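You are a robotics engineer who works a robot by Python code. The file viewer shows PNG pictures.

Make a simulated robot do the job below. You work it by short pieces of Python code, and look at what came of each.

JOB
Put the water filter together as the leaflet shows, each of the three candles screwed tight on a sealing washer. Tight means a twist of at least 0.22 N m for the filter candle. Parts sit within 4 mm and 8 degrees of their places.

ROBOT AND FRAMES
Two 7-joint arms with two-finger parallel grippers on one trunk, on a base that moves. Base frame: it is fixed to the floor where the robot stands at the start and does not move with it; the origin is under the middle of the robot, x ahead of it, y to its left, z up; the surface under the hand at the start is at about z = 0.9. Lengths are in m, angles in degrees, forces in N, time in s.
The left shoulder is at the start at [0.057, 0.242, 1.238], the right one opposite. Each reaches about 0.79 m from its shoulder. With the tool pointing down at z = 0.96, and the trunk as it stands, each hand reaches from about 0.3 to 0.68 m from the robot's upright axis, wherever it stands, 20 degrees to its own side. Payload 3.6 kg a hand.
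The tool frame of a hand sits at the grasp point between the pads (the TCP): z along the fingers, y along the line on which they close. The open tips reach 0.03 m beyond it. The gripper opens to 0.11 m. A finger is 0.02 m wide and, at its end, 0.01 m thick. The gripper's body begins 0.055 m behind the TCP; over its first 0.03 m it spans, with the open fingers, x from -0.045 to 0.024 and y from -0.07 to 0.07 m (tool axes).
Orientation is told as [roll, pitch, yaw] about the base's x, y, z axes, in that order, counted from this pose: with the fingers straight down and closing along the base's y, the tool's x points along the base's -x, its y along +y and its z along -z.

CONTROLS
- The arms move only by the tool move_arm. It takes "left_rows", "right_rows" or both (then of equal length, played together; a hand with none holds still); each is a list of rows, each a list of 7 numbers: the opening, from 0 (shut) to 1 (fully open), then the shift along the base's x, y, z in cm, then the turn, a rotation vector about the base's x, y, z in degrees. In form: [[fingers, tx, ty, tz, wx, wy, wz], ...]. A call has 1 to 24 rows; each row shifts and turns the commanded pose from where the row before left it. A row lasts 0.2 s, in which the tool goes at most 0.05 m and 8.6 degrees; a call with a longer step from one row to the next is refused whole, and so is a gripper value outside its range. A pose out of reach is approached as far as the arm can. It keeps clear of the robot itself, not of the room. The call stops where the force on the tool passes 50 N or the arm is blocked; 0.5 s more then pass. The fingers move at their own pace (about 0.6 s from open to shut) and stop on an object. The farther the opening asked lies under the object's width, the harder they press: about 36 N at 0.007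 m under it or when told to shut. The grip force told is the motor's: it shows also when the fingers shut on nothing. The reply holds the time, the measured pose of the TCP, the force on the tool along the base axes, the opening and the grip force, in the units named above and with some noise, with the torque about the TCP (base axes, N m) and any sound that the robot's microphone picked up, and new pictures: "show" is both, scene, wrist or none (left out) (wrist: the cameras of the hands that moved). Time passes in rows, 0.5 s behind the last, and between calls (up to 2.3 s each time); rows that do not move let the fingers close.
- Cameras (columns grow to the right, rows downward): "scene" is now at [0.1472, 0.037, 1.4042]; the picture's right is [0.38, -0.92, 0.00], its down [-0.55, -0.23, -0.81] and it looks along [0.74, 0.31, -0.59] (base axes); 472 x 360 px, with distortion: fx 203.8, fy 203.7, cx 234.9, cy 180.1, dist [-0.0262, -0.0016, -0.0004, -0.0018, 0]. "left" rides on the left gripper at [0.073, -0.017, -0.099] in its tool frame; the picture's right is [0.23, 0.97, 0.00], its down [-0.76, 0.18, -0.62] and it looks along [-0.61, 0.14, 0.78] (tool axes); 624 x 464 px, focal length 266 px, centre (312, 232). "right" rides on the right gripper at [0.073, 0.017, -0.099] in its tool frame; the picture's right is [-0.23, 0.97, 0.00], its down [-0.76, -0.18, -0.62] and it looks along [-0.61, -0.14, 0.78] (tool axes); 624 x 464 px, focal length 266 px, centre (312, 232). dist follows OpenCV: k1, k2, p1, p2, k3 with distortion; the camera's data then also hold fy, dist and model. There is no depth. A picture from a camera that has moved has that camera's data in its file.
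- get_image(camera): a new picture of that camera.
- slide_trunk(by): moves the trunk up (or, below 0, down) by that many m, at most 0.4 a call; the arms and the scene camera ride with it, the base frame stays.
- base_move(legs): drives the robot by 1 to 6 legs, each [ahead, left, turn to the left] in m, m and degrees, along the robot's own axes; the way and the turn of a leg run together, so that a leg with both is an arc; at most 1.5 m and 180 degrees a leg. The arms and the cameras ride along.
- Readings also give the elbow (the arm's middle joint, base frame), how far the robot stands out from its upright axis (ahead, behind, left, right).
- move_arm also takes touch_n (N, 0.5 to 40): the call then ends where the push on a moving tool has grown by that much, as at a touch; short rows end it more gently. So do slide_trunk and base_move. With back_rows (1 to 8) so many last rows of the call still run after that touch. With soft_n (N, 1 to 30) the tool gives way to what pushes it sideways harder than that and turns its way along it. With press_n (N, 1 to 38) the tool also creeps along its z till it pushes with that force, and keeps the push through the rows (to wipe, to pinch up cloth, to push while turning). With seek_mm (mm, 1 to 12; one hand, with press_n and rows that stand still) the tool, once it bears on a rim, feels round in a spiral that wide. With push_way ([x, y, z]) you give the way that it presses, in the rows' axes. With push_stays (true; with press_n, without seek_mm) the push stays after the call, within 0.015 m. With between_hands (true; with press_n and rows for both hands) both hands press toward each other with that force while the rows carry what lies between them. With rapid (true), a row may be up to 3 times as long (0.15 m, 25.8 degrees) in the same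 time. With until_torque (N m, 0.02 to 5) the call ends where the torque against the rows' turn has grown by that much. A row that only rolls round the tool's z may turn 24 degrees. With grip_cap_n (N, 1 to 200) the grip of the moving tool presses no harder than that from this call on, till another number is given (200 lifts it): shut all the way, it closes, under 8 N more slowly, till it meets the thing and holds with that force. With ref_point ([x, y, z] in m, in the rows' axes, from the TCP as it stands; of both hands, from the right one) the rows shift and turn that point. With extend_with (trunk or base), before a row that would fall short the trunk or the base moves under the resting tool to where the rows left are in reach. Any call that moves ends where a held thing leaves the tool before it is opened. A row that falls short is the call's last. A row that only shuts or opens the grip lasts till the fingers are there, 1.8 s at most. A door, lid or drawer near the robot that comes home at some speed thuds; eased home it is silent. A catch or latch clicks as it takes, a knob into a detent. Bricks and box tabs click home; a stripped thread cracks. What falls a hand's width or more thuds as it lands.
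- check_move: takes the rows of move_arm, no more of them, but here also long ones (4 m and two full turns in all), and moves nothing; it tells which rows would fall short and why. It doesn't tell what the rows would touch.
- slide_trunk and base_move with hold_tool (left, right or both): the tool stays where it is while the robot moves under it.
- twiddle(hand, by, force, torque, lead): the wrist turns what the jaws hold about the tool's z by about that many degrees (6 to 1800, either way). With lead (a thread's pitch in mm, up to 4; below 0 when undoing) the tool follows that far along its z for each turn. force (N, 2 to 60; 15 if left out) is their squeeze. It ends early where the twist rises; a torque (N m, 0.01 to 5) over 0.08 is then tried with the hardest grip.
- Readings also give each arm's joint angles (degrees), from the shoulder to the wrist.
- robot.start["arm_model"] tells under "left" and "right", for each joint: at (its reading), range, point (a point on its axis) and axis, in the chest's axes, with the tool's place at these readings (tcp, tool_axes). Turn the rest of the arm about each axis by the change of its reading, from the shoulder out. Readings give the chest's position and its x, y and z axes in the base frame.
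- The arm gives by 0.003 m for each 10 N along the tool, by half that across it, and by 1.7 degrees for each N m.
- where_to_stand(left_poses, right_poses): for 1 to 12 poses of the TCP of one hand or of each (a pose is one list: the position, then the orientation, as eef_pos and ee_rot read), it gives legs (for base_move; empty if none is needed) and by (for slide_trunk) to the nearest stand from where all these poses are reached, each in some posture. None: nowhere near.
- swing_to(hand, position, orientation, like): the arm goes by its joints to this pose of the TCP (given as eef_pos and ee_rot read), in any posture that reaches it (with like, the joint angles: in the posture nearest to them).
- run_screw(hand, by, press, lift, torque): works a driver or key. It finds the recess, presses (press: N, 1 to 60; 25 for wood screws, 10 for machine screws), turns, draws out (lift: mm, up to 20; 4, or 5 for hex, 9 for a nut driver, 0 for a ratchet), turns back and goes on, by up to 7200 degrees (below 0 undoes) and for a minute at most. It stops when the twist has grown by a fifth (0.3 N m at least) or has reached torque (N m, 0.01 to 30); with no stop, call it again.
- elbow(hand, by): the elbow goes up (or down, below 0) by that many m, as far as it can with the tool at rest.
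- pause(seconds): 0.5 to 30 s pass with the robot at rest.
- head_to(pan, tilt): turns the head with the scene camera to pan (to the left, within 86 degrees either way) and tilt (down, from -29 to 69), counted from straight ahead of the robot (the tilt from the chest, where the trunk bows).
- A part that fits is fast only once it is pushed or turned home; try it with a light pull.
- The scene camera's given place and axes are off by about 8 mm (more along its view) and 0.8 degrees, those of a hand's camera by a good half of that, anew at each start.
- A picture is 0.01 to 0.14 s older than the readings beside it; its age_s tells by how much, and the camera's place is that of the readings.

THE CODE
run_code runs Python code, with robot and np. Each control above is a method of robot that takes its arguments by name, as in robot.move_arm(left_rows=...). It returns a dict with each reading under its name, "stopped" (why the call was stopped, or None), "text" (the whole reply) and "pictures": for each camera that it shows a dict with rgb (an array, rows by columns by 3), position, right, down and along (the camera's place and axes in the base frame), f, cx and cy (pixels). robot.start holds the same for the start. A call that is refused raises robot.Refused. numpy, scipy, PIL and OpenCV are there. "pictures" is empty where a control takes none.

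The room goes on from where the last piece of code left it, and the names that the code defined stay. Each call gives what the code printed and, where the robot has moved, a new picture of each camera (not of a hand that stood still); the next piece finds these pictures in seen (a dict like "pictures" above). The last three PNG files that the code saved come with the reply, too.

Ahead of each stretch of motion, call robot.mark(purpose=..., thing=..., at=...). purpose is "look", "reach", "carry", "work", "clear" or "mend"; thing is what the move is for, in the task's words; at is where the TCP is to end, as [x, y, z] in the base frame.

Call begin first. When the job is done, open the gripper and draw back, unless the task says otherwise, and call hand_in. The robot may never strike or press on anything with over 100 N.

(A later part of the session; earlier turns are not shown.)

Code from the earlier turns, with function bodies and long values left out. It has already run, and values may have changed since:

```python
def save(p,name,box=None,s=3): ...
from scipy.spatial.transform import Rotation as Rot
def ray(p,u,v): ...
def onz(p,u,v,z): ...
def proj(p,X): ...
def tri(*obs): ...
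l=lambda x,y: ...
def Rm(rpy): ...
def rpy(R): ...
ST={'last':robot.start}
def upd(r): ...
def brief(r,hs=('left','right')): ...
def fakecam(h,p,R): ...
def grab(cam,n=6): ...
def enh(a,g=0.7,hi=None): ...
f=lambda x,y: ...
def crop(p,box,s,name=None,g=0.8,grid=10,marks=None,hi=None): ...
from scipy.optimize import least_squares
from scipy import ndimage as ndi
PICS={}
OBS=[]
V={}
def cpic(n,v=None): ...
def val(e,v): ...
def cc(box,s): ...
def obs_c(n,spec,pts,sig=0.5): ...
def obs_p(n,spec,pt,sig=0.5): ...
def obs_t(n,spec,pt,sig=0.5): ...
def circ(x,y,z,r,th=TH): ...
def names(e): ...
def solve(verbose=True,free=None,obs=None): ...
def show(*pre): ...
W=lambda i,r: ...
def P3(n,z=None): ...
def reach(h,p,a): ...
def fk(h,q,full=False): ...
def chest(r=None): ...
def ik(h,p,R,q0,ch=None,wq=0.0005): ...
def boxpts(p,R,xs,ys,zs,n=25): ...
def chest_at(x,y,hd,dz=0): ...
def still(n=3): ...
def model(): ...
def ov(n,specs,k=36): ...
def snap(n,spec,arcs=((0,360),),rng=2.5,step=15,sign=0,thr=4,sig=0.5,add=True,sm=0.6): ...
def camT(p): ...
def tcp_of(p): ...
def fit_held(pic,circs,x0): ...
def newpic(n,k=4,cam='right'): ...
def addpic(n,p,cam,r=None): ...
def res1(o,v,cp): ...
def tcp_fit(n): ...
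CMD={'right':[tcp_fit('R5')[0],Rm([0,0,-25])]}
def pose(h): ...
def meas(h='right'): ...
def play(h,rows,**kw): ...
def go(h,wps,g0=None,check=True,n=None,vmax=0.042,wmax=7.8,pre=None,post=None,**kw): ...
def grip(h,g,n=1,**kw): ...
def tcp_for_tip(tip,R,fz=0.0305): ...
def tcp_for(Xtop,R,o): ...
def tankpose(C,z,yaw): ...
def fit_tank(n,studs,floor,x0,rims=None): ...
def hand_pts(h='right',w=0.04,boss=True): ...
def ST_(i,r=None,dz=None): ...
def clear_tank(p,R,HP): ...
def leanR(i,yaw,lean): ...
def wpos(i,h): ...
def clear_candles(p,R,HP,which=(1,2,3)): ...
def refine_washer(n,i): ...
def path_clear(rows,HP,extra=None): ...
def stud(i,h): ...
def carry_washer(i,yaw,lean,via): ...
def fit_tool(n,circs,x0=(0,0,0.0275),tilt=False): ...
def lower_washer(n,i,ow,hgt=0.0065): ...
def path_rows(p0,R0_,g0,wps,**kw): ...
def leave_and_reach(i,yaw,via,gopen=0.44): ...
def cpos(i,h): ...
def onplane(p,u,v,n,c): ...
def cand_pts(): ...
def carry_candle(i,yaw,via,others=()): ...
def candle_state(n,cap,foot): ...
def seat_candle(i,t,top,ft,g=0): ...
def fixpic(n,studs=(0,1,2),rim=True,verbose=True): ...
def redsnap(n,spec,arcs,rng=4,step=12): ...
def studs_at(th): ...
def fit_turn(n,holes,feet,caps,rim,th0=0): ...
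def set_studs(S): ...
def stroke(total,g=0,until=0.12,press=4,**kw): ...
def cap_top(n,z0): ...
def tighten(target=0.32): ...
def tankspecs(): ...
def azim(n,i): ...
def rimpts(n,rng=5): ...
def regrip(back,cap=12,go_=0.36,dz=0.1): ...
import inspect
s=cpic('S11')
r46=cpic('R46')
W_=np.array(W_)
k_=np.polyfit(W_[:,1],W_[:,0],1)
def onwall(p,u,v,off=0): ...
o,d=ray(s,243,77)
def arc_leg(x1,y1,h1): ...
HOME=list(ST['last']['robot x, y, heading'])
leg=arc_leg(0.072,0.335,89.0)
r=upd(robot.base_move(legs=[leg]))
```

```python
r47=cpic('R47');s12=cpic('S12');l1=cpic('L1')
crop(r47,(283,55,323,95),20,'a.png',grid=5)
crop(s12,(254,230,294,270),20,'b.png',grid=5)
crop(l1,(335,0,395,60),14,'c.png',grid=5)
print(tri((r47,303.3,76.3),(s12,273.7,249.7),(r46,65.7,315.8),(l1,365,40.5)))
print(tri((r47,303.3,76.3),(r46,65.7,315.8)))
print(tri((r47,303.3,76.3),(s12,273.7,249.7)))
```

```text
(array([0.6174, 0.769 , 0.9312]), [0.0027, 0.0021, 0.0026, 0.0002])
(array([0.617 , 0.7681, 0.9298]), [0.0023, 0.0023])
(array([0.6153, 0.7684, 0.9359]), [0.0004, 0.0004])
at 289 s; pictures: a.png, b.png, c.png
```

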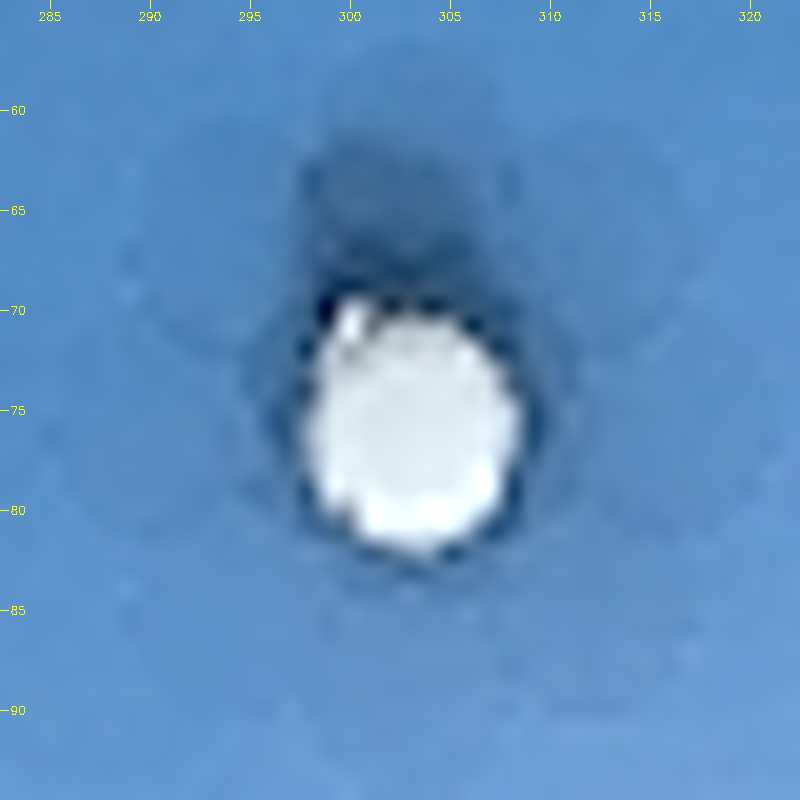

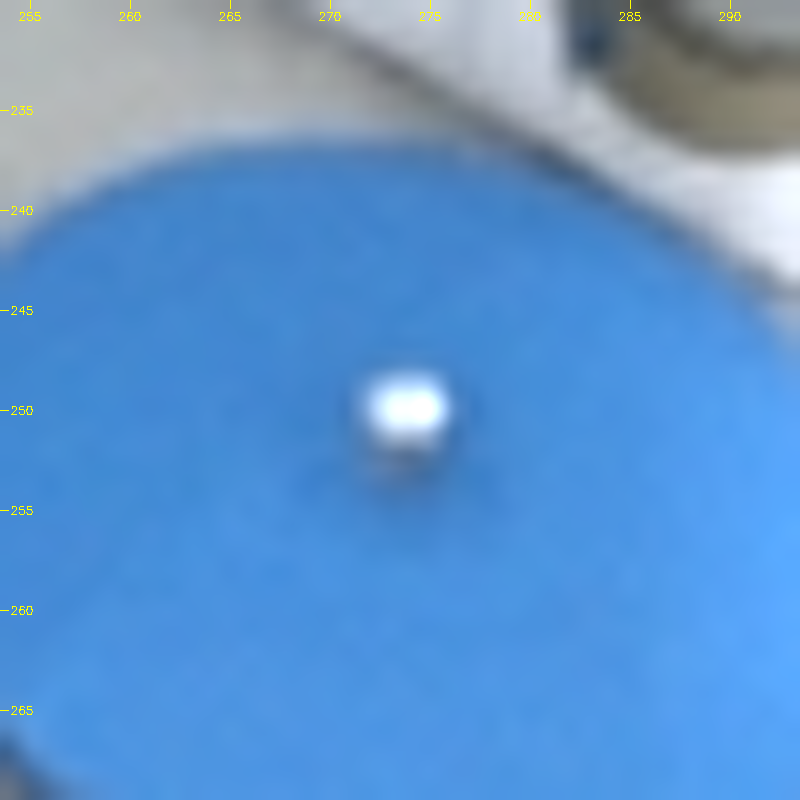

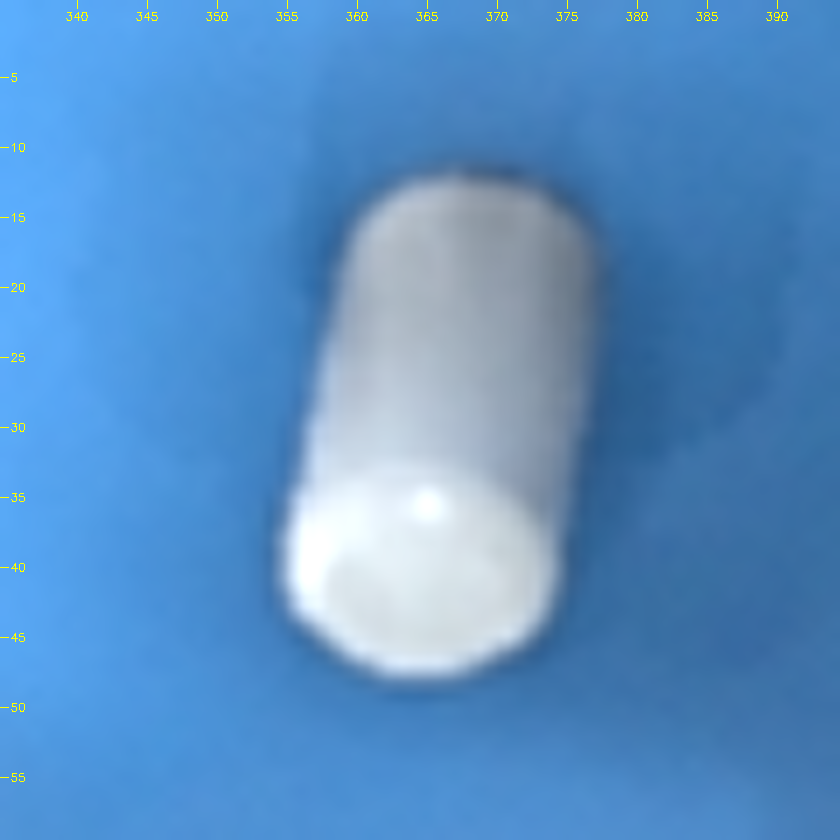

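```python
robot.mark(purpose='reach',thing='lid',at=[0.616,0.7685,0.946])
r=go('right',[([0.616,0.7685,1.03],[0,0,-112],0.4),([0.616,0.7685,0.978],[0,0,-110],0.4)])
R48=newpic('R48',4)
crop(cpic('R48'),(0,0,624,464),2,'a.png',grid=50,marks=ov('R48',[(0.616,0.7685,0.932,0.0065),(0.616,0.7685,0.912,0.0065),(0.616,0.7685,0.908,0.097)],48))
crop(cpic('R48'),(270,110,350,190),10,'b.png',grid=10)
```

```text
t 290.9 stopped None
right pos [0.617, 0.7683, 0.9784] rot [-0.1, 0.0, -110.1] F [0.2, -0.5, 0.7] T [-0.01, -0.04, 0.01] w 0.044 gf 0.2 
   q [52.9, 63.9, -64.3, 66.6, -126.8, 87.9, -6.3] elb [0.5845, 0.4926, 1.2511]
  >> right joints allow a turn about the tool's z of: [190.0, -170.0]
   cmd [0.616  0.7685 0.978 ] meas-cmd mm [ 0.7 -0.6 -0.1] deg [ 0.03  0.1  -0.15]
at 291 s; pictures: scene, right, a.png, b.png
```

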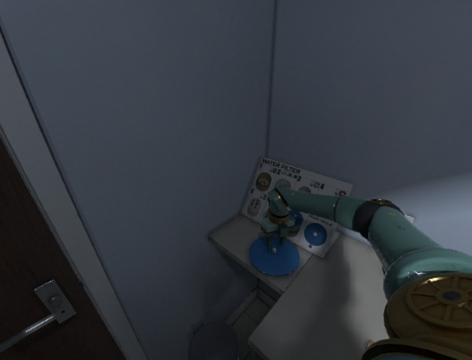

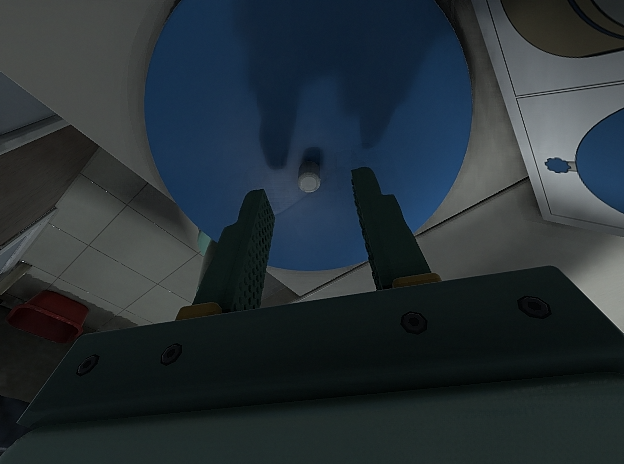

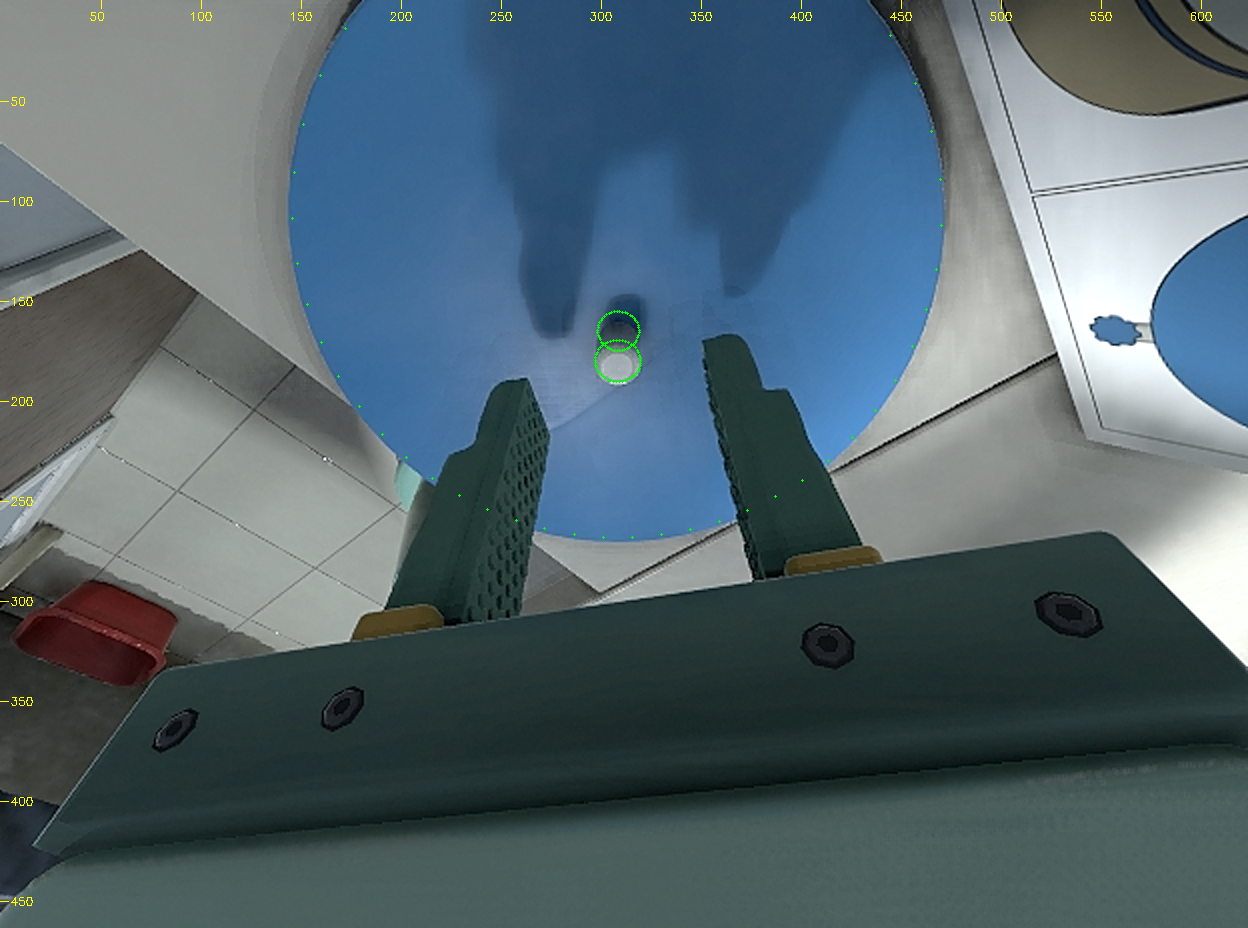

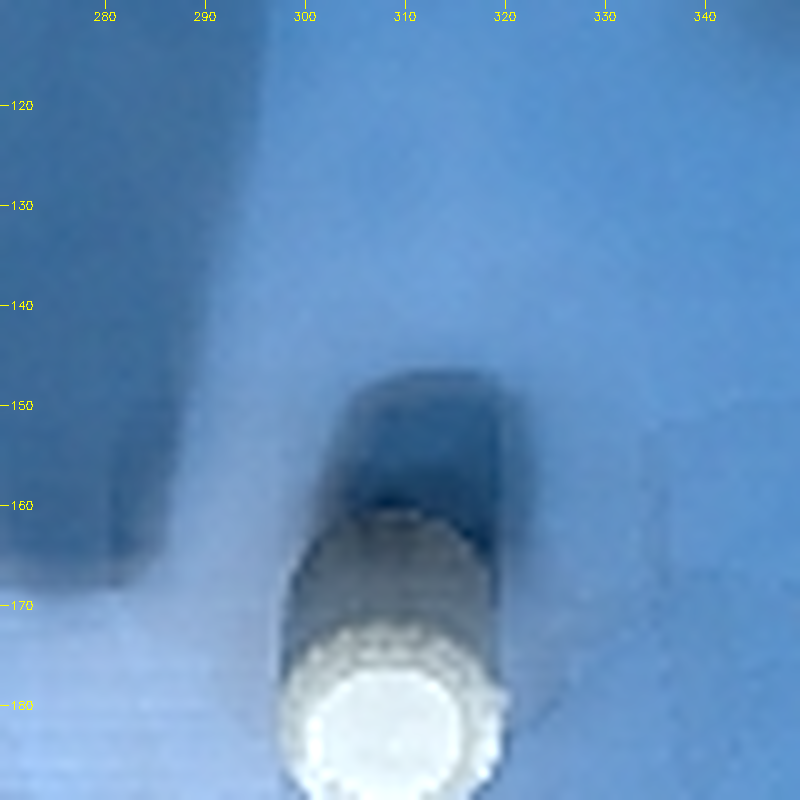

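```python
V.update(ld_x=0.616,ld_y=0.7685,ld_z=0.909,ld_r=0.098,ld_zt=0.934,ld_rt=0.0046,ld_zb=0.917,ld_rb=0.0063)
LE=('ld_x','ld_y','ld_z','ld_r')
def bluesnap(n,spec,rng=4,step=6,add=False,sig=0.6,arcs=((0,360),)):
    p=cpic(n);a=p['rgbf'];b=(a[...,2]-a[...,0])/(a.sum(2)+20)
    img=ndi.gaussian_filter(b,0.6);A=[val(e,V) for e in spec];out=[]
    for a0,a1 in arcs:
      for t in np.radians(np.arange(a0,a1,step)):
        q=proj(p,circ(*A,th=np.array([t-0.02,t,t+0.02])));d=q[2]-q[0];nn=np.array([d[1],-d[0]])/np.linalg.norm(d)
        if nn@(proj(p,circ(A[0],A[1],A[2],A[3]*1.02,th=np.array([t])))[0]-q[1])<0: nn=-nn
        if not(6<q[1][0]<img.shape[1]-7 and 6<q[1][1]<img.shape[0]-7): continue
        ts=np.arange(-rng,rng+.01,.1);xy=q[1]+ts[:,None]*nn
        pr=ndi.map_coordinates(img,[xy[:,1],xy[:,0]],order=1)
        if pr[:8].mean()<0.17 or pr[-8:].mean()>0.10: continue
        mid=(pr[:8].mean()+pr[-8:].mean())/2;i=np.argmax(pr<mid);out.append(q[1]+ts[i]*nn)
    out=np.array(out)
    if add and len(out): obs_c(n,spec,out,sig)
    return out
n0=len(OBS)
e48=bluesnap('R48',LE,5,add=True);e47=bluesnap('R47',LE,5,add=True);e12=bluesnap('S12',LE,3,12,add=True)
obs_p('R48',('ld_x','ld_y','ld_zt'),(308.0,182.7),0.4);obs_p('R47',('ld_x','ld_y','ld_zt'),(303.1,76.2),0.5);obs_p('S12',('ld_x','ld_y','ld_zt'),(273.9,249.8),0.6)
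obs_p('L1',('ld_x','ld_y','ld_zt'),(364.2,42),1.5)
obs_c('R48',('ld_x','ld_y','ld_zb','ld_rb'),[(308.5,160.3),(303,162),(314,161.8),(299.5,166),(318,166.3),(297.6,172),(319.6,172)],0.5)
solve(True,free=lambda k:k.startswith(('ld_','R47.','R48.','S12.','L1.')),obs=OBS[n0:]);show('ld_')
print(tcp_fit('R48')[0],PICS['R48']['tp'],CMD['right'][0])
crop(cpic('R48'),(130,0,490,290),3,'a.png',grid=50,marks=ov('R48',[LE,('ld_x','ld_y','ld_zt','ld_rt'),('ld_x','ld_y','ld_zb','ld_rb')],48)+[e48])
```

```text
cost 10.9 n 153
ld_x=0.6154(0.6), ld_y=0.7682(0.6), ld_z=0.9089(0.9), ld_r=0.0982(0.3), ld_zt=0.9338(0.9), ld_rt=0.0046(0.0), ld_zb=0.9186(1.1), ld_rb=0.0067(0.2)
[0.6163 0.7678 0.9777] [0.6164 0.7675 0.9773] [0.616  0.7685 0.978 ]
at 291 s; pictures: a.png
```

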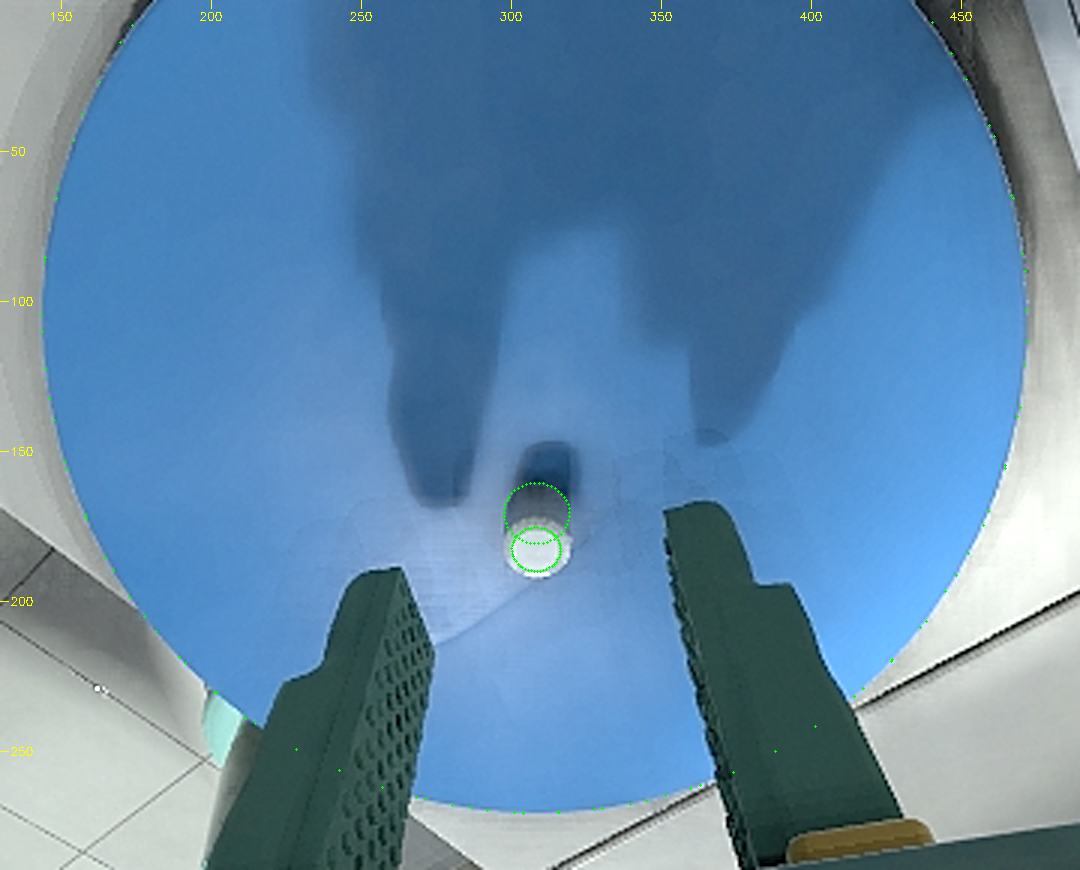

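```python
robot.mark(purpose='reach',thing='lid',at=[0.6154,0.7685,0.9512])
r=go('right',[([0.6154,0.7685,0.9512],[0,0,-110],0.27)],n=4,touch_n=5)
if not r['stopped']:
    r=grip('right',0.0,grip_cap_n=200)
    R49=newpic('R49',4)
    crop(cpic('R49'),(0,0,624,464),2,'a.png',grid=50,marks=ov('R49',[LE,('ld_x','ld_y','ld_zt','ld_rt'),('ld_x','ld_y','ld_zb','ld_rb')],48))
```

```text
t 292.3 stopped None
right pos [0.6165, 0.7671, 0.9526] rot [0.0, -0.1, -110.1] F [-0.4, -0.5, 0.4] T [0.01, 0.03, 0.02] w 0.03 gf 0.0 
   q [50.7, 61.3, -64.2, 62.6, -126.1, 84.4, -6.5] elb [0.5769, 0.4979, 1.2401]
  >> right joints allow a turn about the tool's z of: [190.0, -170.0]
   cmd [0.6154 0.7685 0.9512] meas-cmd mm [ 1.3 -1.2  0.1] deg [-0.04  0.04 -0.17]
t 292.9 stopped None
right pos [0.6164, 0.7674, 0.9523] rot [0.0, -0.1, -110.1] F [-0.1, -0.5, 0.1] T [-0.03, 0.01, 0.0] w 0.0119 gf 35.6 
   q [50.8, 61.2, -64.2, 62.5, -126.1, 84.4, -6.5] elb [0.5788, 0.4974, 1.244]
  >> right joints allow a turn about the tool's z of: [190.0, -170.0]
   cmd [0.6154 0.7685 0.9512] meas-cmd mm [ 1.1 -0.9 -0.3] deg [-0.05  0.04 -0.17]
at 293 s; pictures: scene, right, a.png
```

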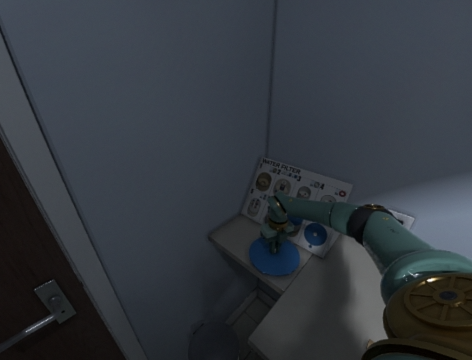

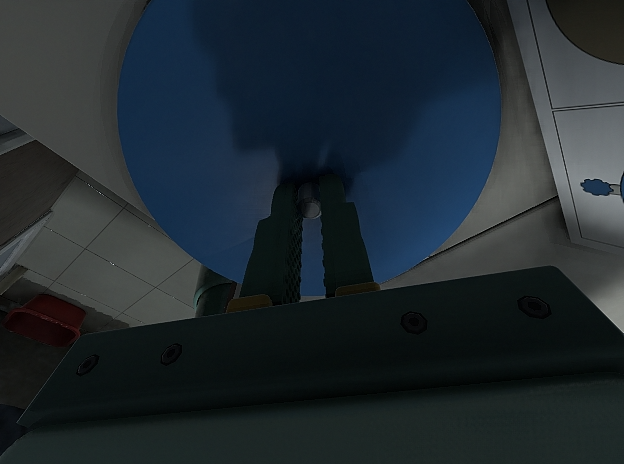

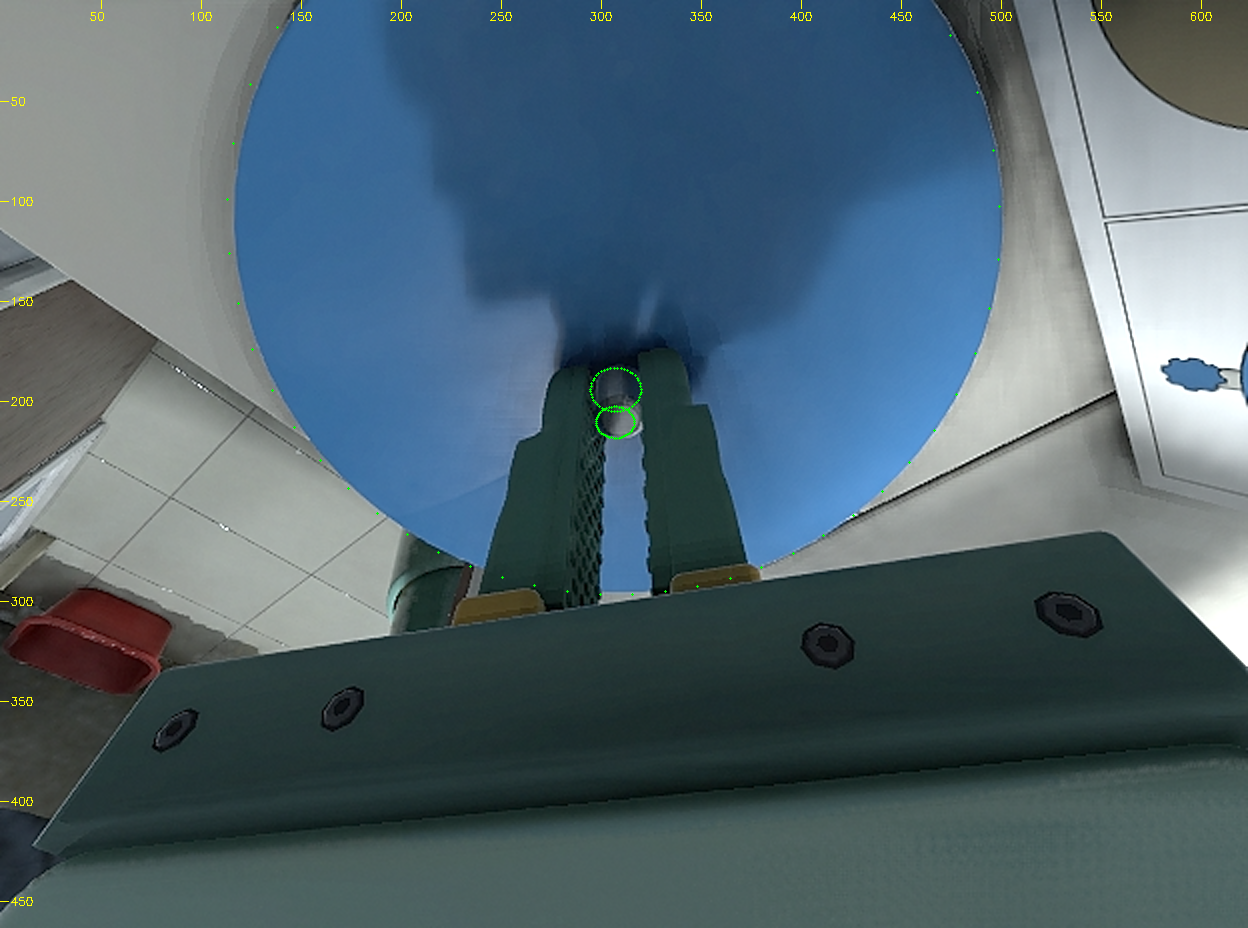

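```python
robot.mark(purpose='carry',thing='lid',at=[0.595,0.755,1.232])
r=go('right',[([0.595,0.755,1.232],[0,0,-110],0.0)],pre=[[0,0,0,0.5,0,0,0],[0,0,0,1.2,0,0,0]],vmax=0.038)
R50=newpic('R50',4);S13=newpic('S13',4,'scene')
def lid_in_hand(n):
    p=cpic(n);tp,tR=PICS[n]['tp'],PICS[n]['tR']
    g=(tp[0],tp[1],tp[2]-0.0425,0.0982)
    e=bluesnap(n,g,7,5)
    # 3D circle with tilt + stud top
    def F(x):
        Rl=Rot.from_rotvec([x[3],x[4],0]).as_matrix();c=tp+x[:3];nrm=Rl[:,2];out=[]
        for u,v in e:
            o,d=ray(p,u,v);X=o+d*((c-o)@nrm)/(d@nrm);out.append((np.linalg.norm(X-c)-0.0982)*1000)
        return np.array(out)
    so=least_squares(F,[0,0,-0.0425,0,0],x_scale=[.001]*3+[.01]*2,loss='soft_l1',f_scale=0.4)
    so2=least_squares(lambda x:F(np.r_[x,0,0]),[0,0,-0.0425],x_scale=.001,loss='soft_l1',f_scale=0.4)
    print(n,'n',len(e),'off mm',(so.x[:3]*1000).round(1),'tilt',np.degrees(so.x[3:]).round(2),'rms',np.sqrt((so.fun**2).mean()).round(2),'| level fit',(so2.x*1000).round(1),np.sqrt((so2.fun**2).mean()).round(2),'tool',(tR.T@so2.x*1000).round(1))
    return e,so.x,so2.x
e49=lid_in_hand('R49');e50=lid_in_hand('R50')
crop(cpic('R50'),(0,0,624,464),2,'a.png',grid=50,marks=[e49[0]])
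crop(cpic('S13'),(220,130,360,270),7,'b.png',grid=20)
```

```text
t 295.5 stopped None
right pos [0.5945, 0.7526, 1.2331] rot [0.0, -0.1, -110.1] F [-0.2, 0.0, -0.7] T [-0.01, -0.01, 0.03] w 0.0119 gf 36.2 
   q [86.8, 73.6, -68.3, 83.9, -143.4, 134.6, -21.4] elb [0.6058, 0.4741, 1.3479]
  >> right joints allow a turn about the tool's z of: [200.0, -160.0]
   cmd [0.595 0.755 1.232] meas-cmd mm [-0.2 -1.8  0.8] deg [-0.06  0.07 -0.18]
R49 n 45 off mm [  0.1  -0.1 -41.7] tilt [-0.18  0.44] rms 0.32 | level fit [ -0.4  -0.3 -41.6] 0.36 tool [-0.4 -0.3 41.6]
R50 n 41 off mm [  0.2  -0.1 -41.7] tilt [0.02 0.59] rms 0.44 | level fit [ -0.6  -0.2 -41.7] 0.51 tool [-0.3 -0.4 41.7]
at 296 s; pictures: scene, right, a.png, b.png
```

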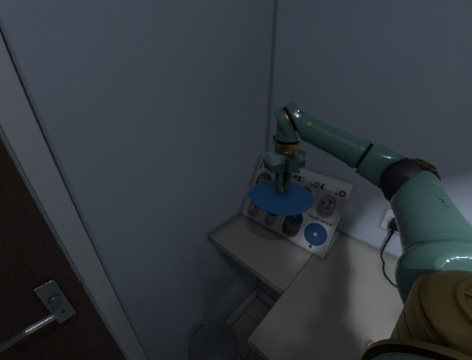

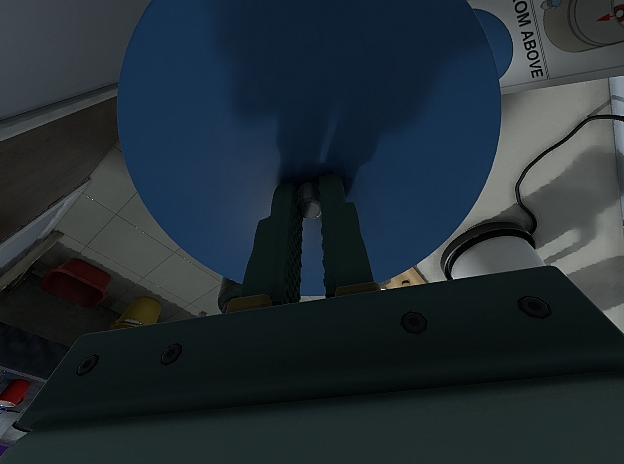

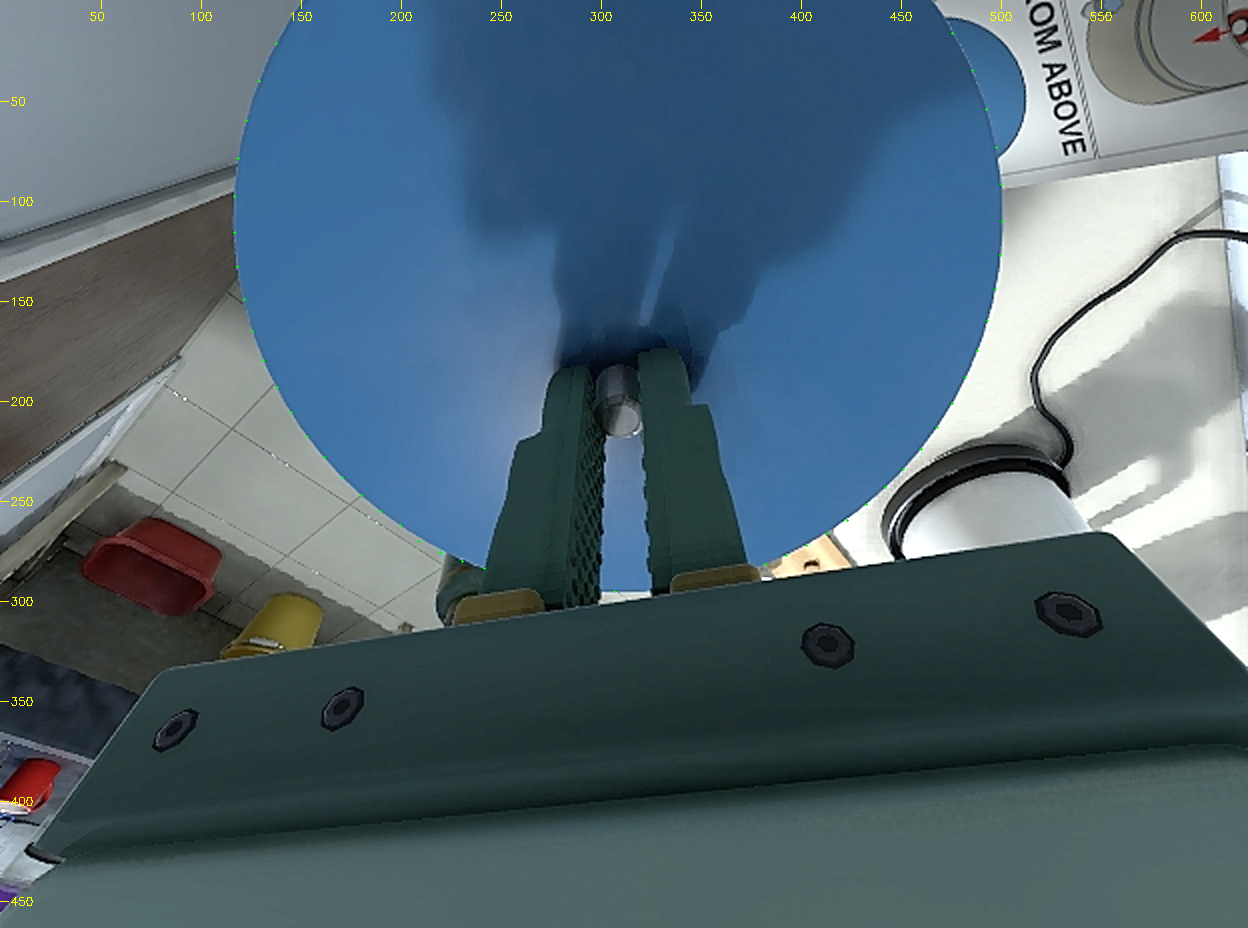

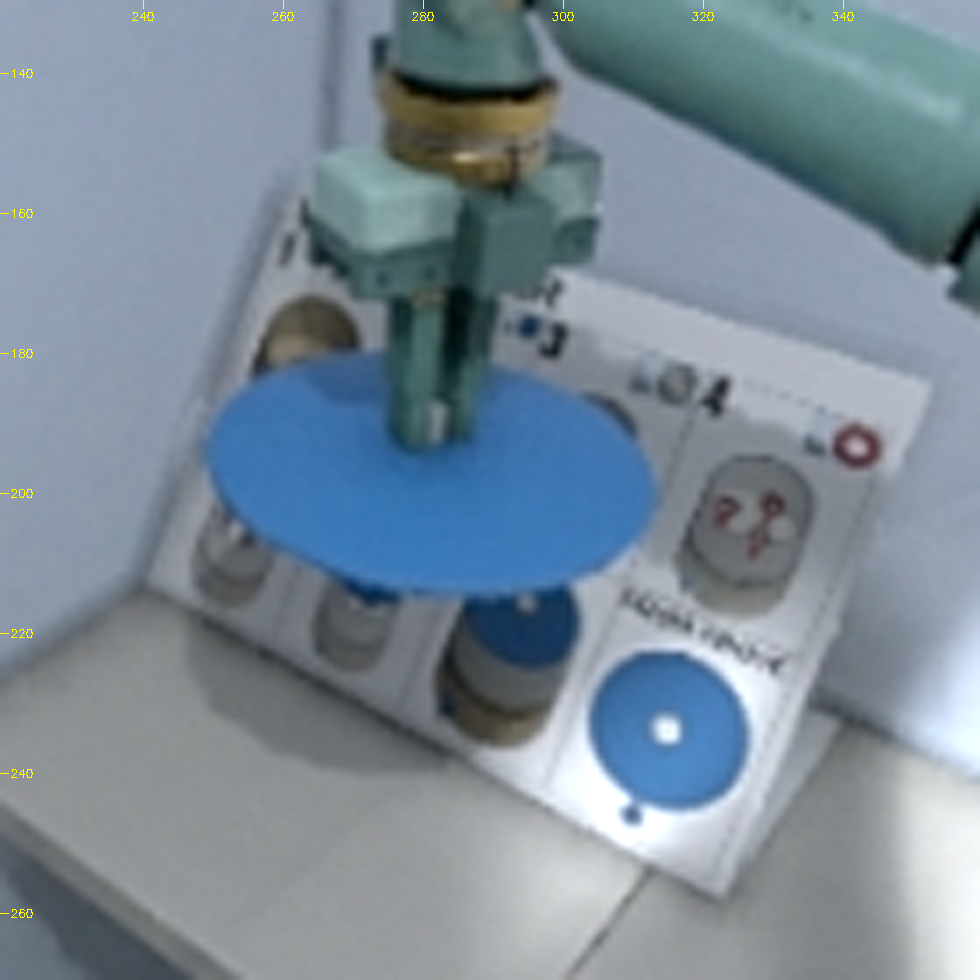

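```python
leg=arc_leg(0.078,0.235,35.5);print(leg)
robot.mark(purpose='carry',thing='lid',at=[0.722,0.064,1.232])
r=upd(robot.base_move(legs=[leg]));print(r['text'])
CMD['right']=list(meas())
R51=newpic('R51',4);S14=newpic('S14',4,'scene')
e51=lid_in_hand('R51')
RIM=('g_x','g_y',1.147,0.0955)
crop(cpic('R51'),(0,0,624,464),2,'a.png',grid=50,marks=ov('R51',[RIM,('g_x','g_y',1.147,0.092)],72))
tp=PICS['R51']['tp']
crop(cpic('S14'),(220,140,360,300),7,'b.png',grid=20,marks=ov('S14',[RIM,(tp[0],tp[1],tp[2]-0.0417,0.0982)],48))
```

```text
[-0.09118469148151884, -0.053248937087629, -53.5]
time_s: 298.4
left_eef_pos: [0.0651, 0.7398, 1.2099]
left_ee_rot: [-0.1, -5.2, 40.9]
left_ft_force: [-0.4, -0.5, -0.9]
left_wrist_torque: [0.0, 0.0, 0.01]
left_width: 0.1101
left_grip_force: 0.0
left_joint angles: [37.1, 106.5, -31.0, 131.6, 129.4, -96.3, 66.5]
left_elbow: [-0.2329, 0.6778, 1.4219]
right_eef_pos: [0.7266, 0.0658, 1.2319]
right_ee_rot: [0.0, -0.1, -163.1]
right_ft_force: [0.3, 0.0, -1.5]
right_wrist_torque: [0.01, -0.01, -0.01]
right_width: 0.0119
right_grip_force: 35.9
right_joint angles: [86.7, 73.5, -68.3, 83.9, -143.4, 134.5, -21.3]
right_elbow: [0.5129, -0.1127, 1.3426]
trunk travel left (down, up): [-0.46, 0.303]
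robot x, y, heading: [0.0769, 0.2299, 36.0]
stands out: [0.52, 0.319, 0.619, 0.601]
chest position: [0.0903, 0.2412, 1.347]
chest axes: [[0.808, 0.5876, -0.0433], [-0.5882, 0.8087, -0.0003], [0.0349, 0.0257, 0.9991]]
head pan, tilt: [-40.1, 28.1]
R51 n 42 off mm [ -0.5  -0.1 -41.2] tilt [0.02 0.29] rms 0.37 | level fit [ -0.8  -0.  -41.1] 0.38 tool [-0.7 -0.2 41.1]
at 298 s; pictures: scene, right, left, a.png, b.png
```

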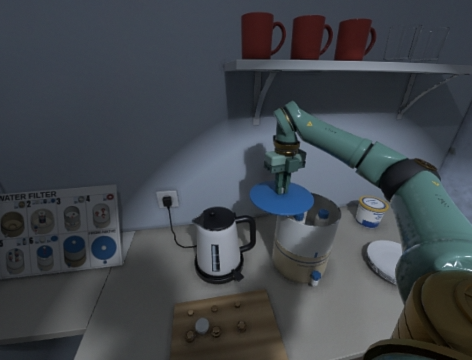

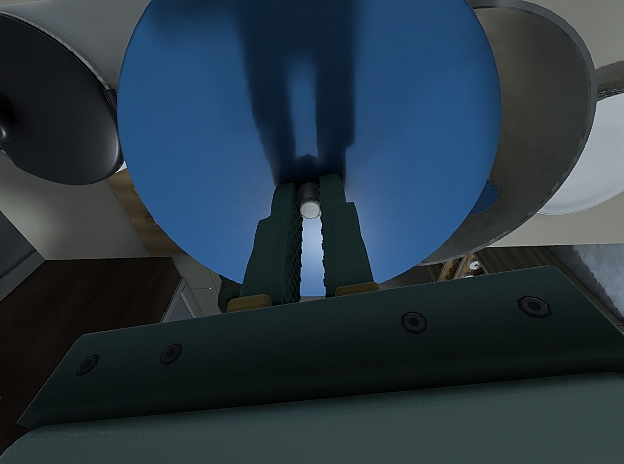

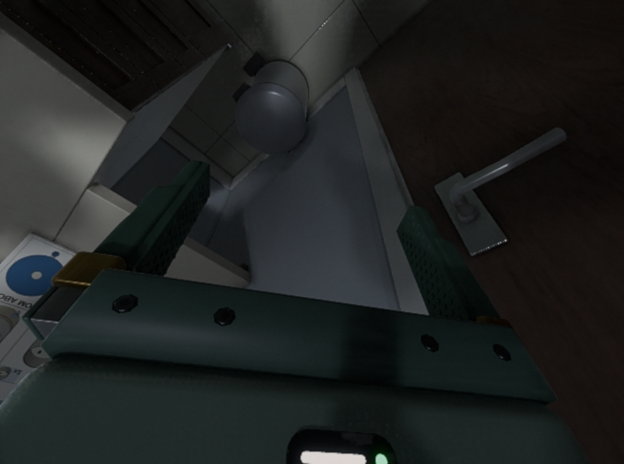

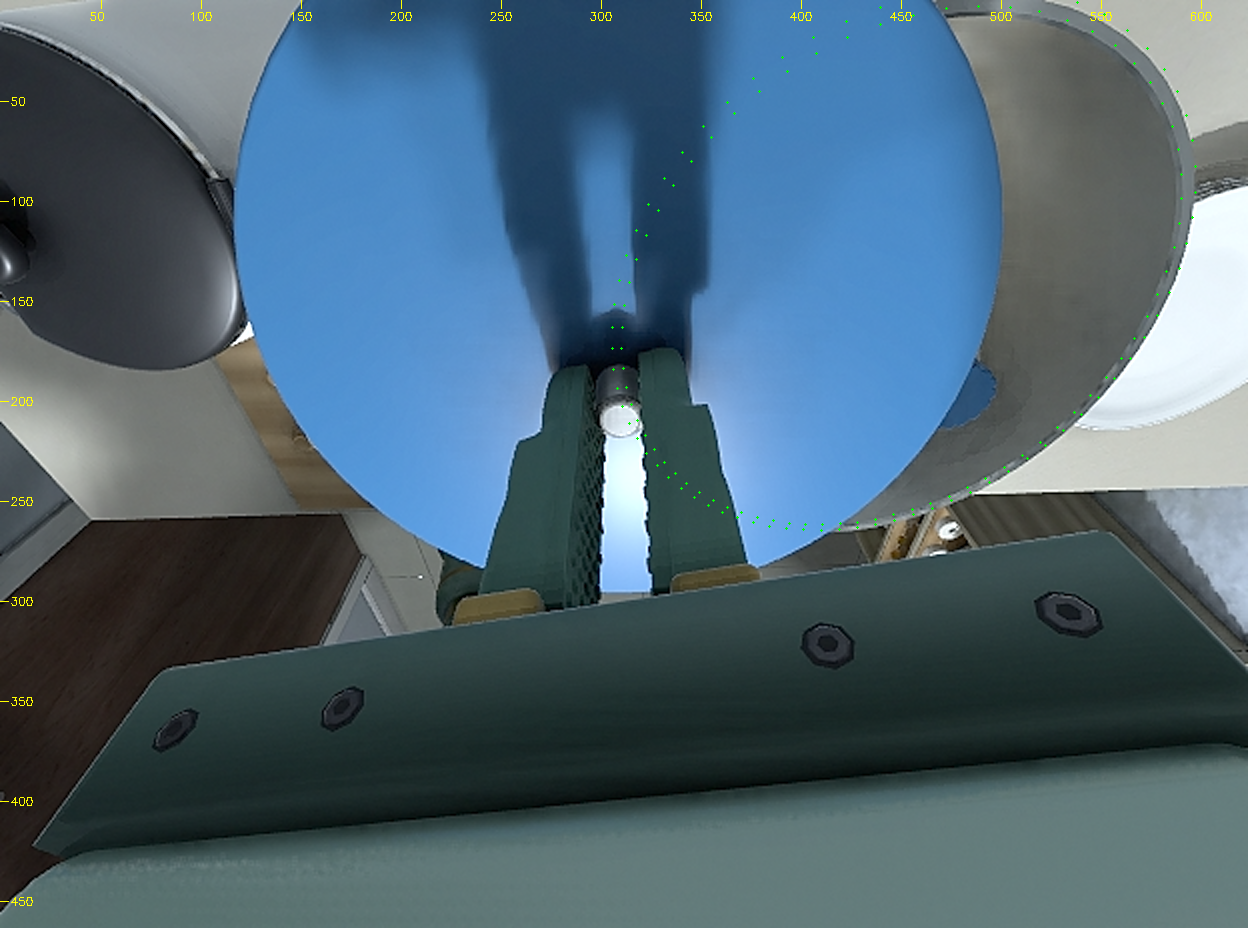

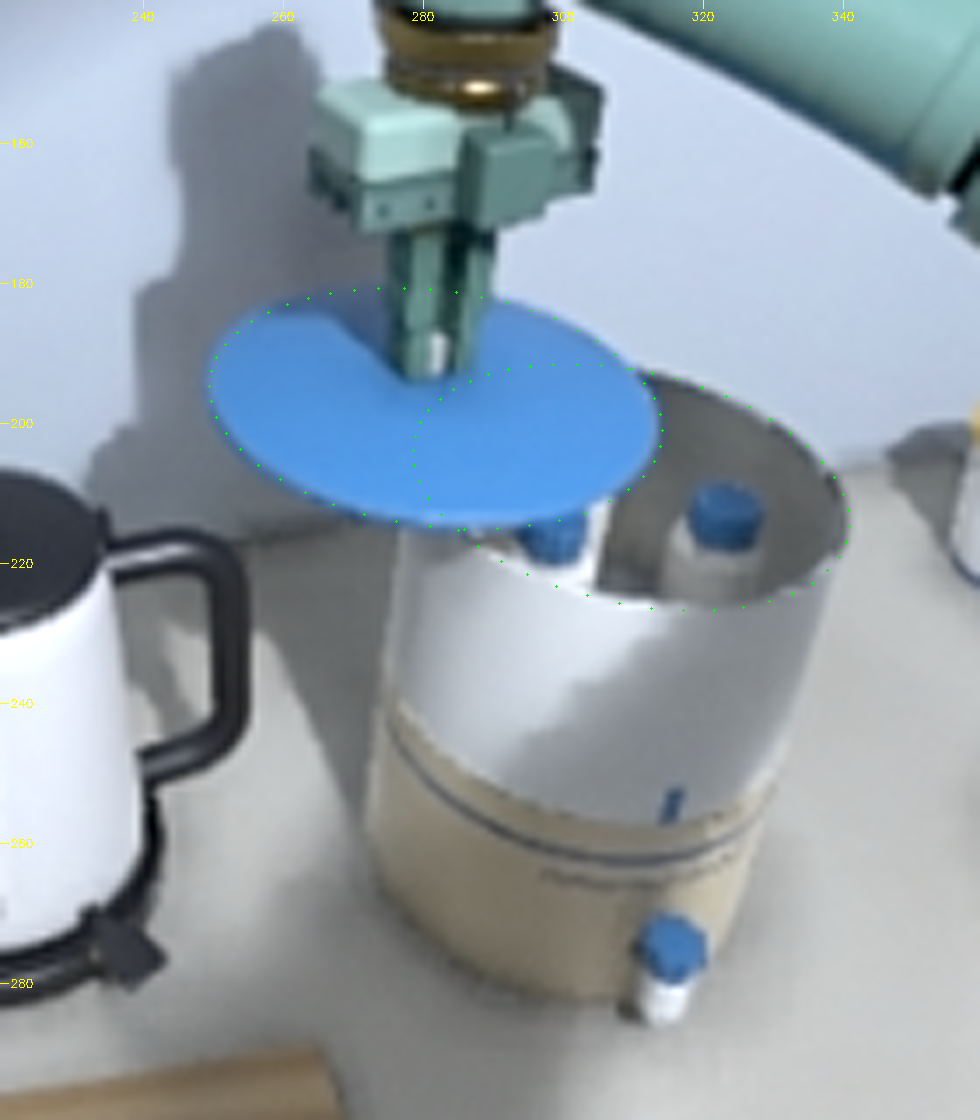

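```python
o51=snap('R51',('g_x','g_y',1.147,0.0953),arcs=((-155,-10),),rng=4,step=4,add=False)
x,rms=fit_held('R51',[(0,0.0955,o51)],[0.7186,-0.027,1.147]);print(x,rms,len(o51))
p=cpic('R51')
def fitxy(n,pts,z,r):
    p=cpic(n);X=np.array([onz(p,u,v,z)[:2] for u,v in pts])
    so=least_squares(lambda c:(np.linalg.norm(X-c[:2],axis=1)-r)*1000,X.mean(0),loss='soft_l1',f_scale=0.3,x_scale=.001)
    s2=least_squares(lambda c:(np.linalg.norm(X-c[:2],axis=1)-c[2])*1000,np.r_[so.x,r],loss='soft_l1',f_scale=0.3,x_scale=.001)
    return so.x.round(4),np.median(abs(so.fun)).round(2),s2.x.round(4),np.median(abs(s2.fun)).round(2)
print(fitxy('R51',o51,1.147,0.0955))
o46=snap('R46',('g_x','g_y',1.147,0.0958),arcs=((-100,-20+360-110),),rng=2.5,step=5,add=False)
print(fitxy('R46',o46,1.147,0.0955),PICS['R46']['tp'])
print(PICS['R51']['tp'],CMD['right'][0],[meas()[0] for i in range(3)])
crop(p,(410,0,620,280),4,'a.png',grid=50,marks=[o51])
crop(cpic('R46'),(150,0,500,260),3,'b.png',grid=50,marks=[o46])
```

```text
[ 0.7171 -0.0291  1.1459] 0.6647155152967067 35
(array([ 0.7171, -0.0279]), np.float64(0.06), array([ 0.7171, -0.0279,  0.0955]), np.float64(0.06))
(array([ 0.7198, -0.0282]), np.float64(0.29), array([ 0.7197, -0.028 ,  0.0952]), np.float64(0.08)) [ 0.7128 -0.013   1.2276]
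[0.7257 0.0659 1.232 ] [0.7261 0.0659 1.232 ] [array([0.7261, 0.0659, 1.232 ]), array([0.7261, 0.0659, 1.232 ]), array([0.7261, 0.0659, 1.232 ])]
at 298 s; pictures: a.png, b.png
```

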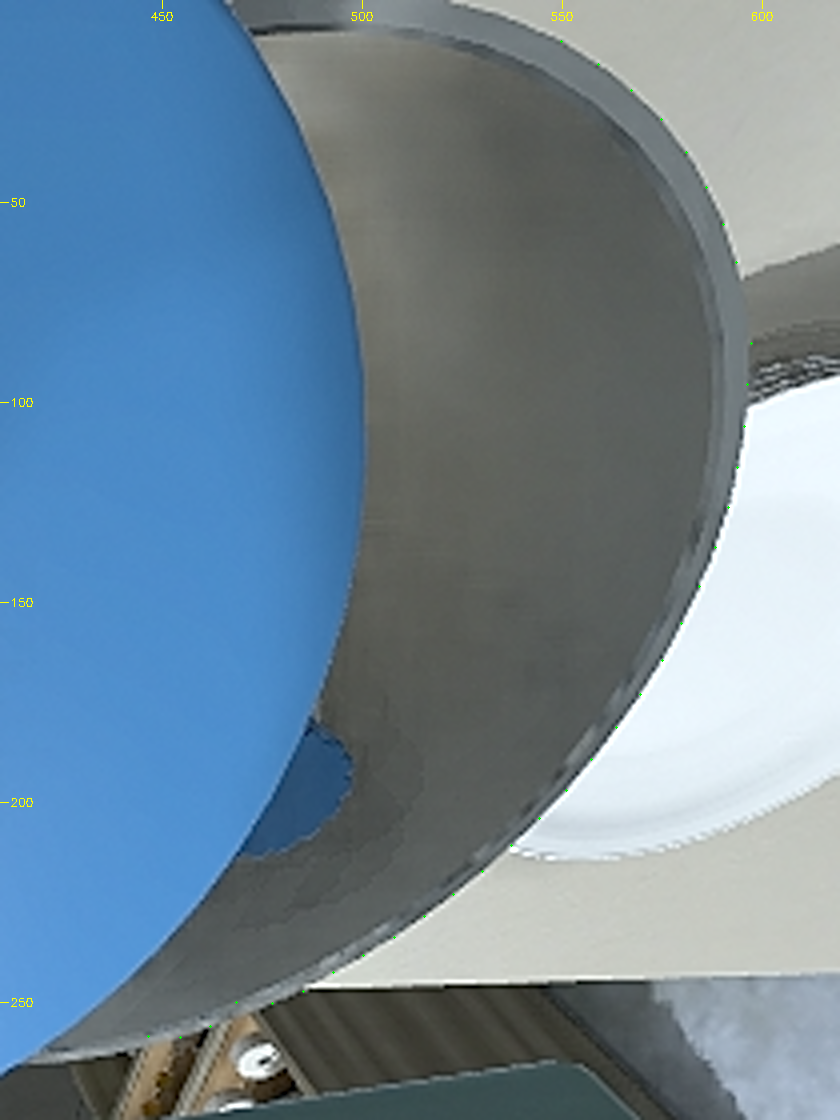

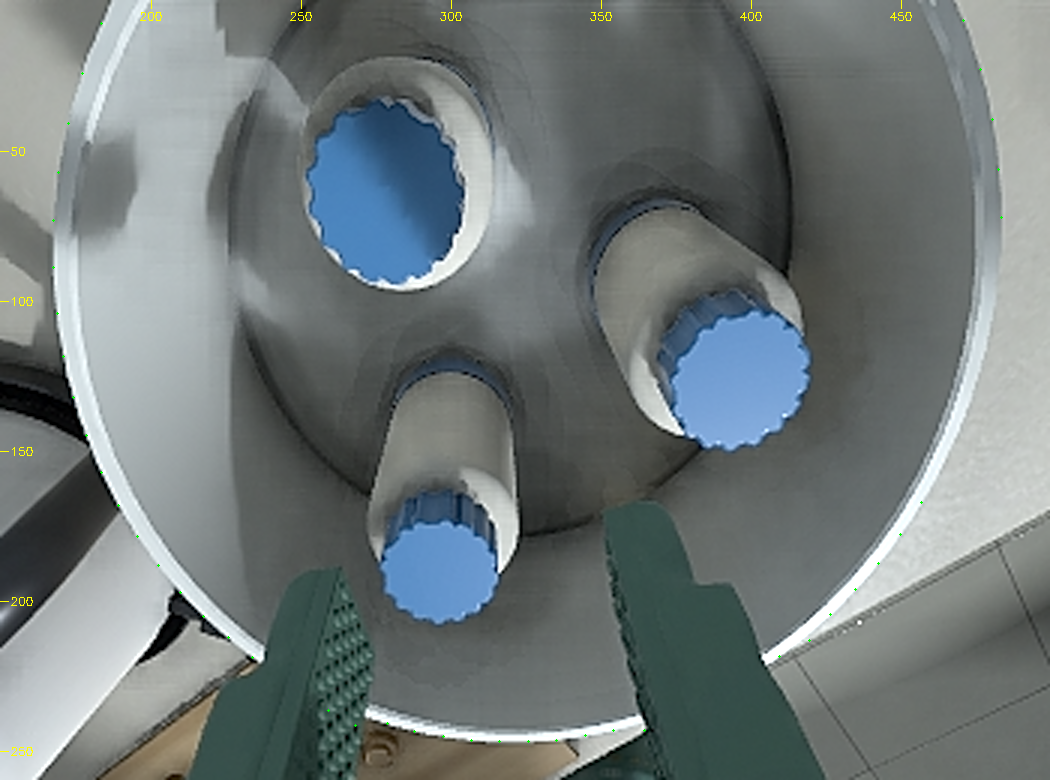

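```python
tx_,ty_=0.7185,-0.0277
robot.mark(purpose='carry',thing='lid',at=[tx_,ty_,1.191])
r=go('right',[([tx_,ty_+0.008,1.220],[0,0,-160],0.0),([tx_,ty_,1.206],[0,0,-160],0.0)],vmax=0.03)
m=meas()[0];d=np.array([tx_,ty_])-m[:2];print('left',d*1000)
r=play('right',[[0,0,0,-0.3,0,0,0]]*7,touch_n=5)
print(r['text'][-300:])
R52=newpic('R52',4);S15=newpic('S15',4,'scene')
e52=lid_in_hand('R52');tp=PICS['R52']['tp'];print(tp)
crop(cpic('S15'),(260,150,360,300),7,'b.png',grid=20,marks=ov('S15',[(V['g_x'],V['g_y'],1.150,0.0982)],48))
```

```text
t 299.9 stopped None
right pos [0.7173, -0.0285, 1.2058] rot [0.0, -0.1, -159.9] F [-0.5, -0.9, -0.5] T [0.0, -0.04, -0.02] w 0.0119 gf 36.0 
   q [81.2, 86.2, -68.6, 85.1, -135.3, 124.9, -29.1] elb [0.4675, -0.163, 1.346]
  >> right joints allow a turn about the tool's z of: [200.0, -140.0]
   cmd [ 0.7185 -0.0277  1.206 ] meas-cmd mm [-0.6 -0.2 -0.2] deg [0.01 0.12 0.01]
left [0.5798 0.2406]
t 301.9 stopped stopped in row 7 (right hand): the force on the tool changed by as much as was asked; the commanded pose now lies on the row's line, as far along as the tool got
right pos [0.7188, -0.0264, 1.1913] rot [0.0, 0.0, -159.9] F [1.0, -0.5, 1.0] T [0.09, -0.19, 0.0] w 0.0119 gf 36.2 
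   q [78.8, 86.6, -69.1, 85.6, -132.2, 120.1, -26.2] elb [0.4691, -0.1656, 1.3475]
  >> right joints allow a turn about the tool's z of: [200.0, -140.0] | stopped in row 7 (right hand): the force on the tool changed by as much as was asked; the commanded pose now lies on the row's line, as far along as the tool got
.2403, 1.3465]
chest axes: [[0.8075, 0.5883, -0.0427], [-0.5888, 0.8083, -0.0001], [0.0344, 0.0252, 0.9991]]
head pan, tilt: [-40.1, 28.1]
stopped in row 7 (right hand): the force on the tool changed by as much as was asked; the commanded pose now lies on the row's line, as far along as the tool got
R52 n 44 off mm [  1.2   0.  -41.6] tilt [0.12 1.69] rms 0.43 | level fit [ -0.6   0.2 -41.2] 0.53 tool [-0.5 -0.4 41.2]
[ 0.7189 -0.0264  1.1908]
at 302 s; pictures: scene, right, b.png
```

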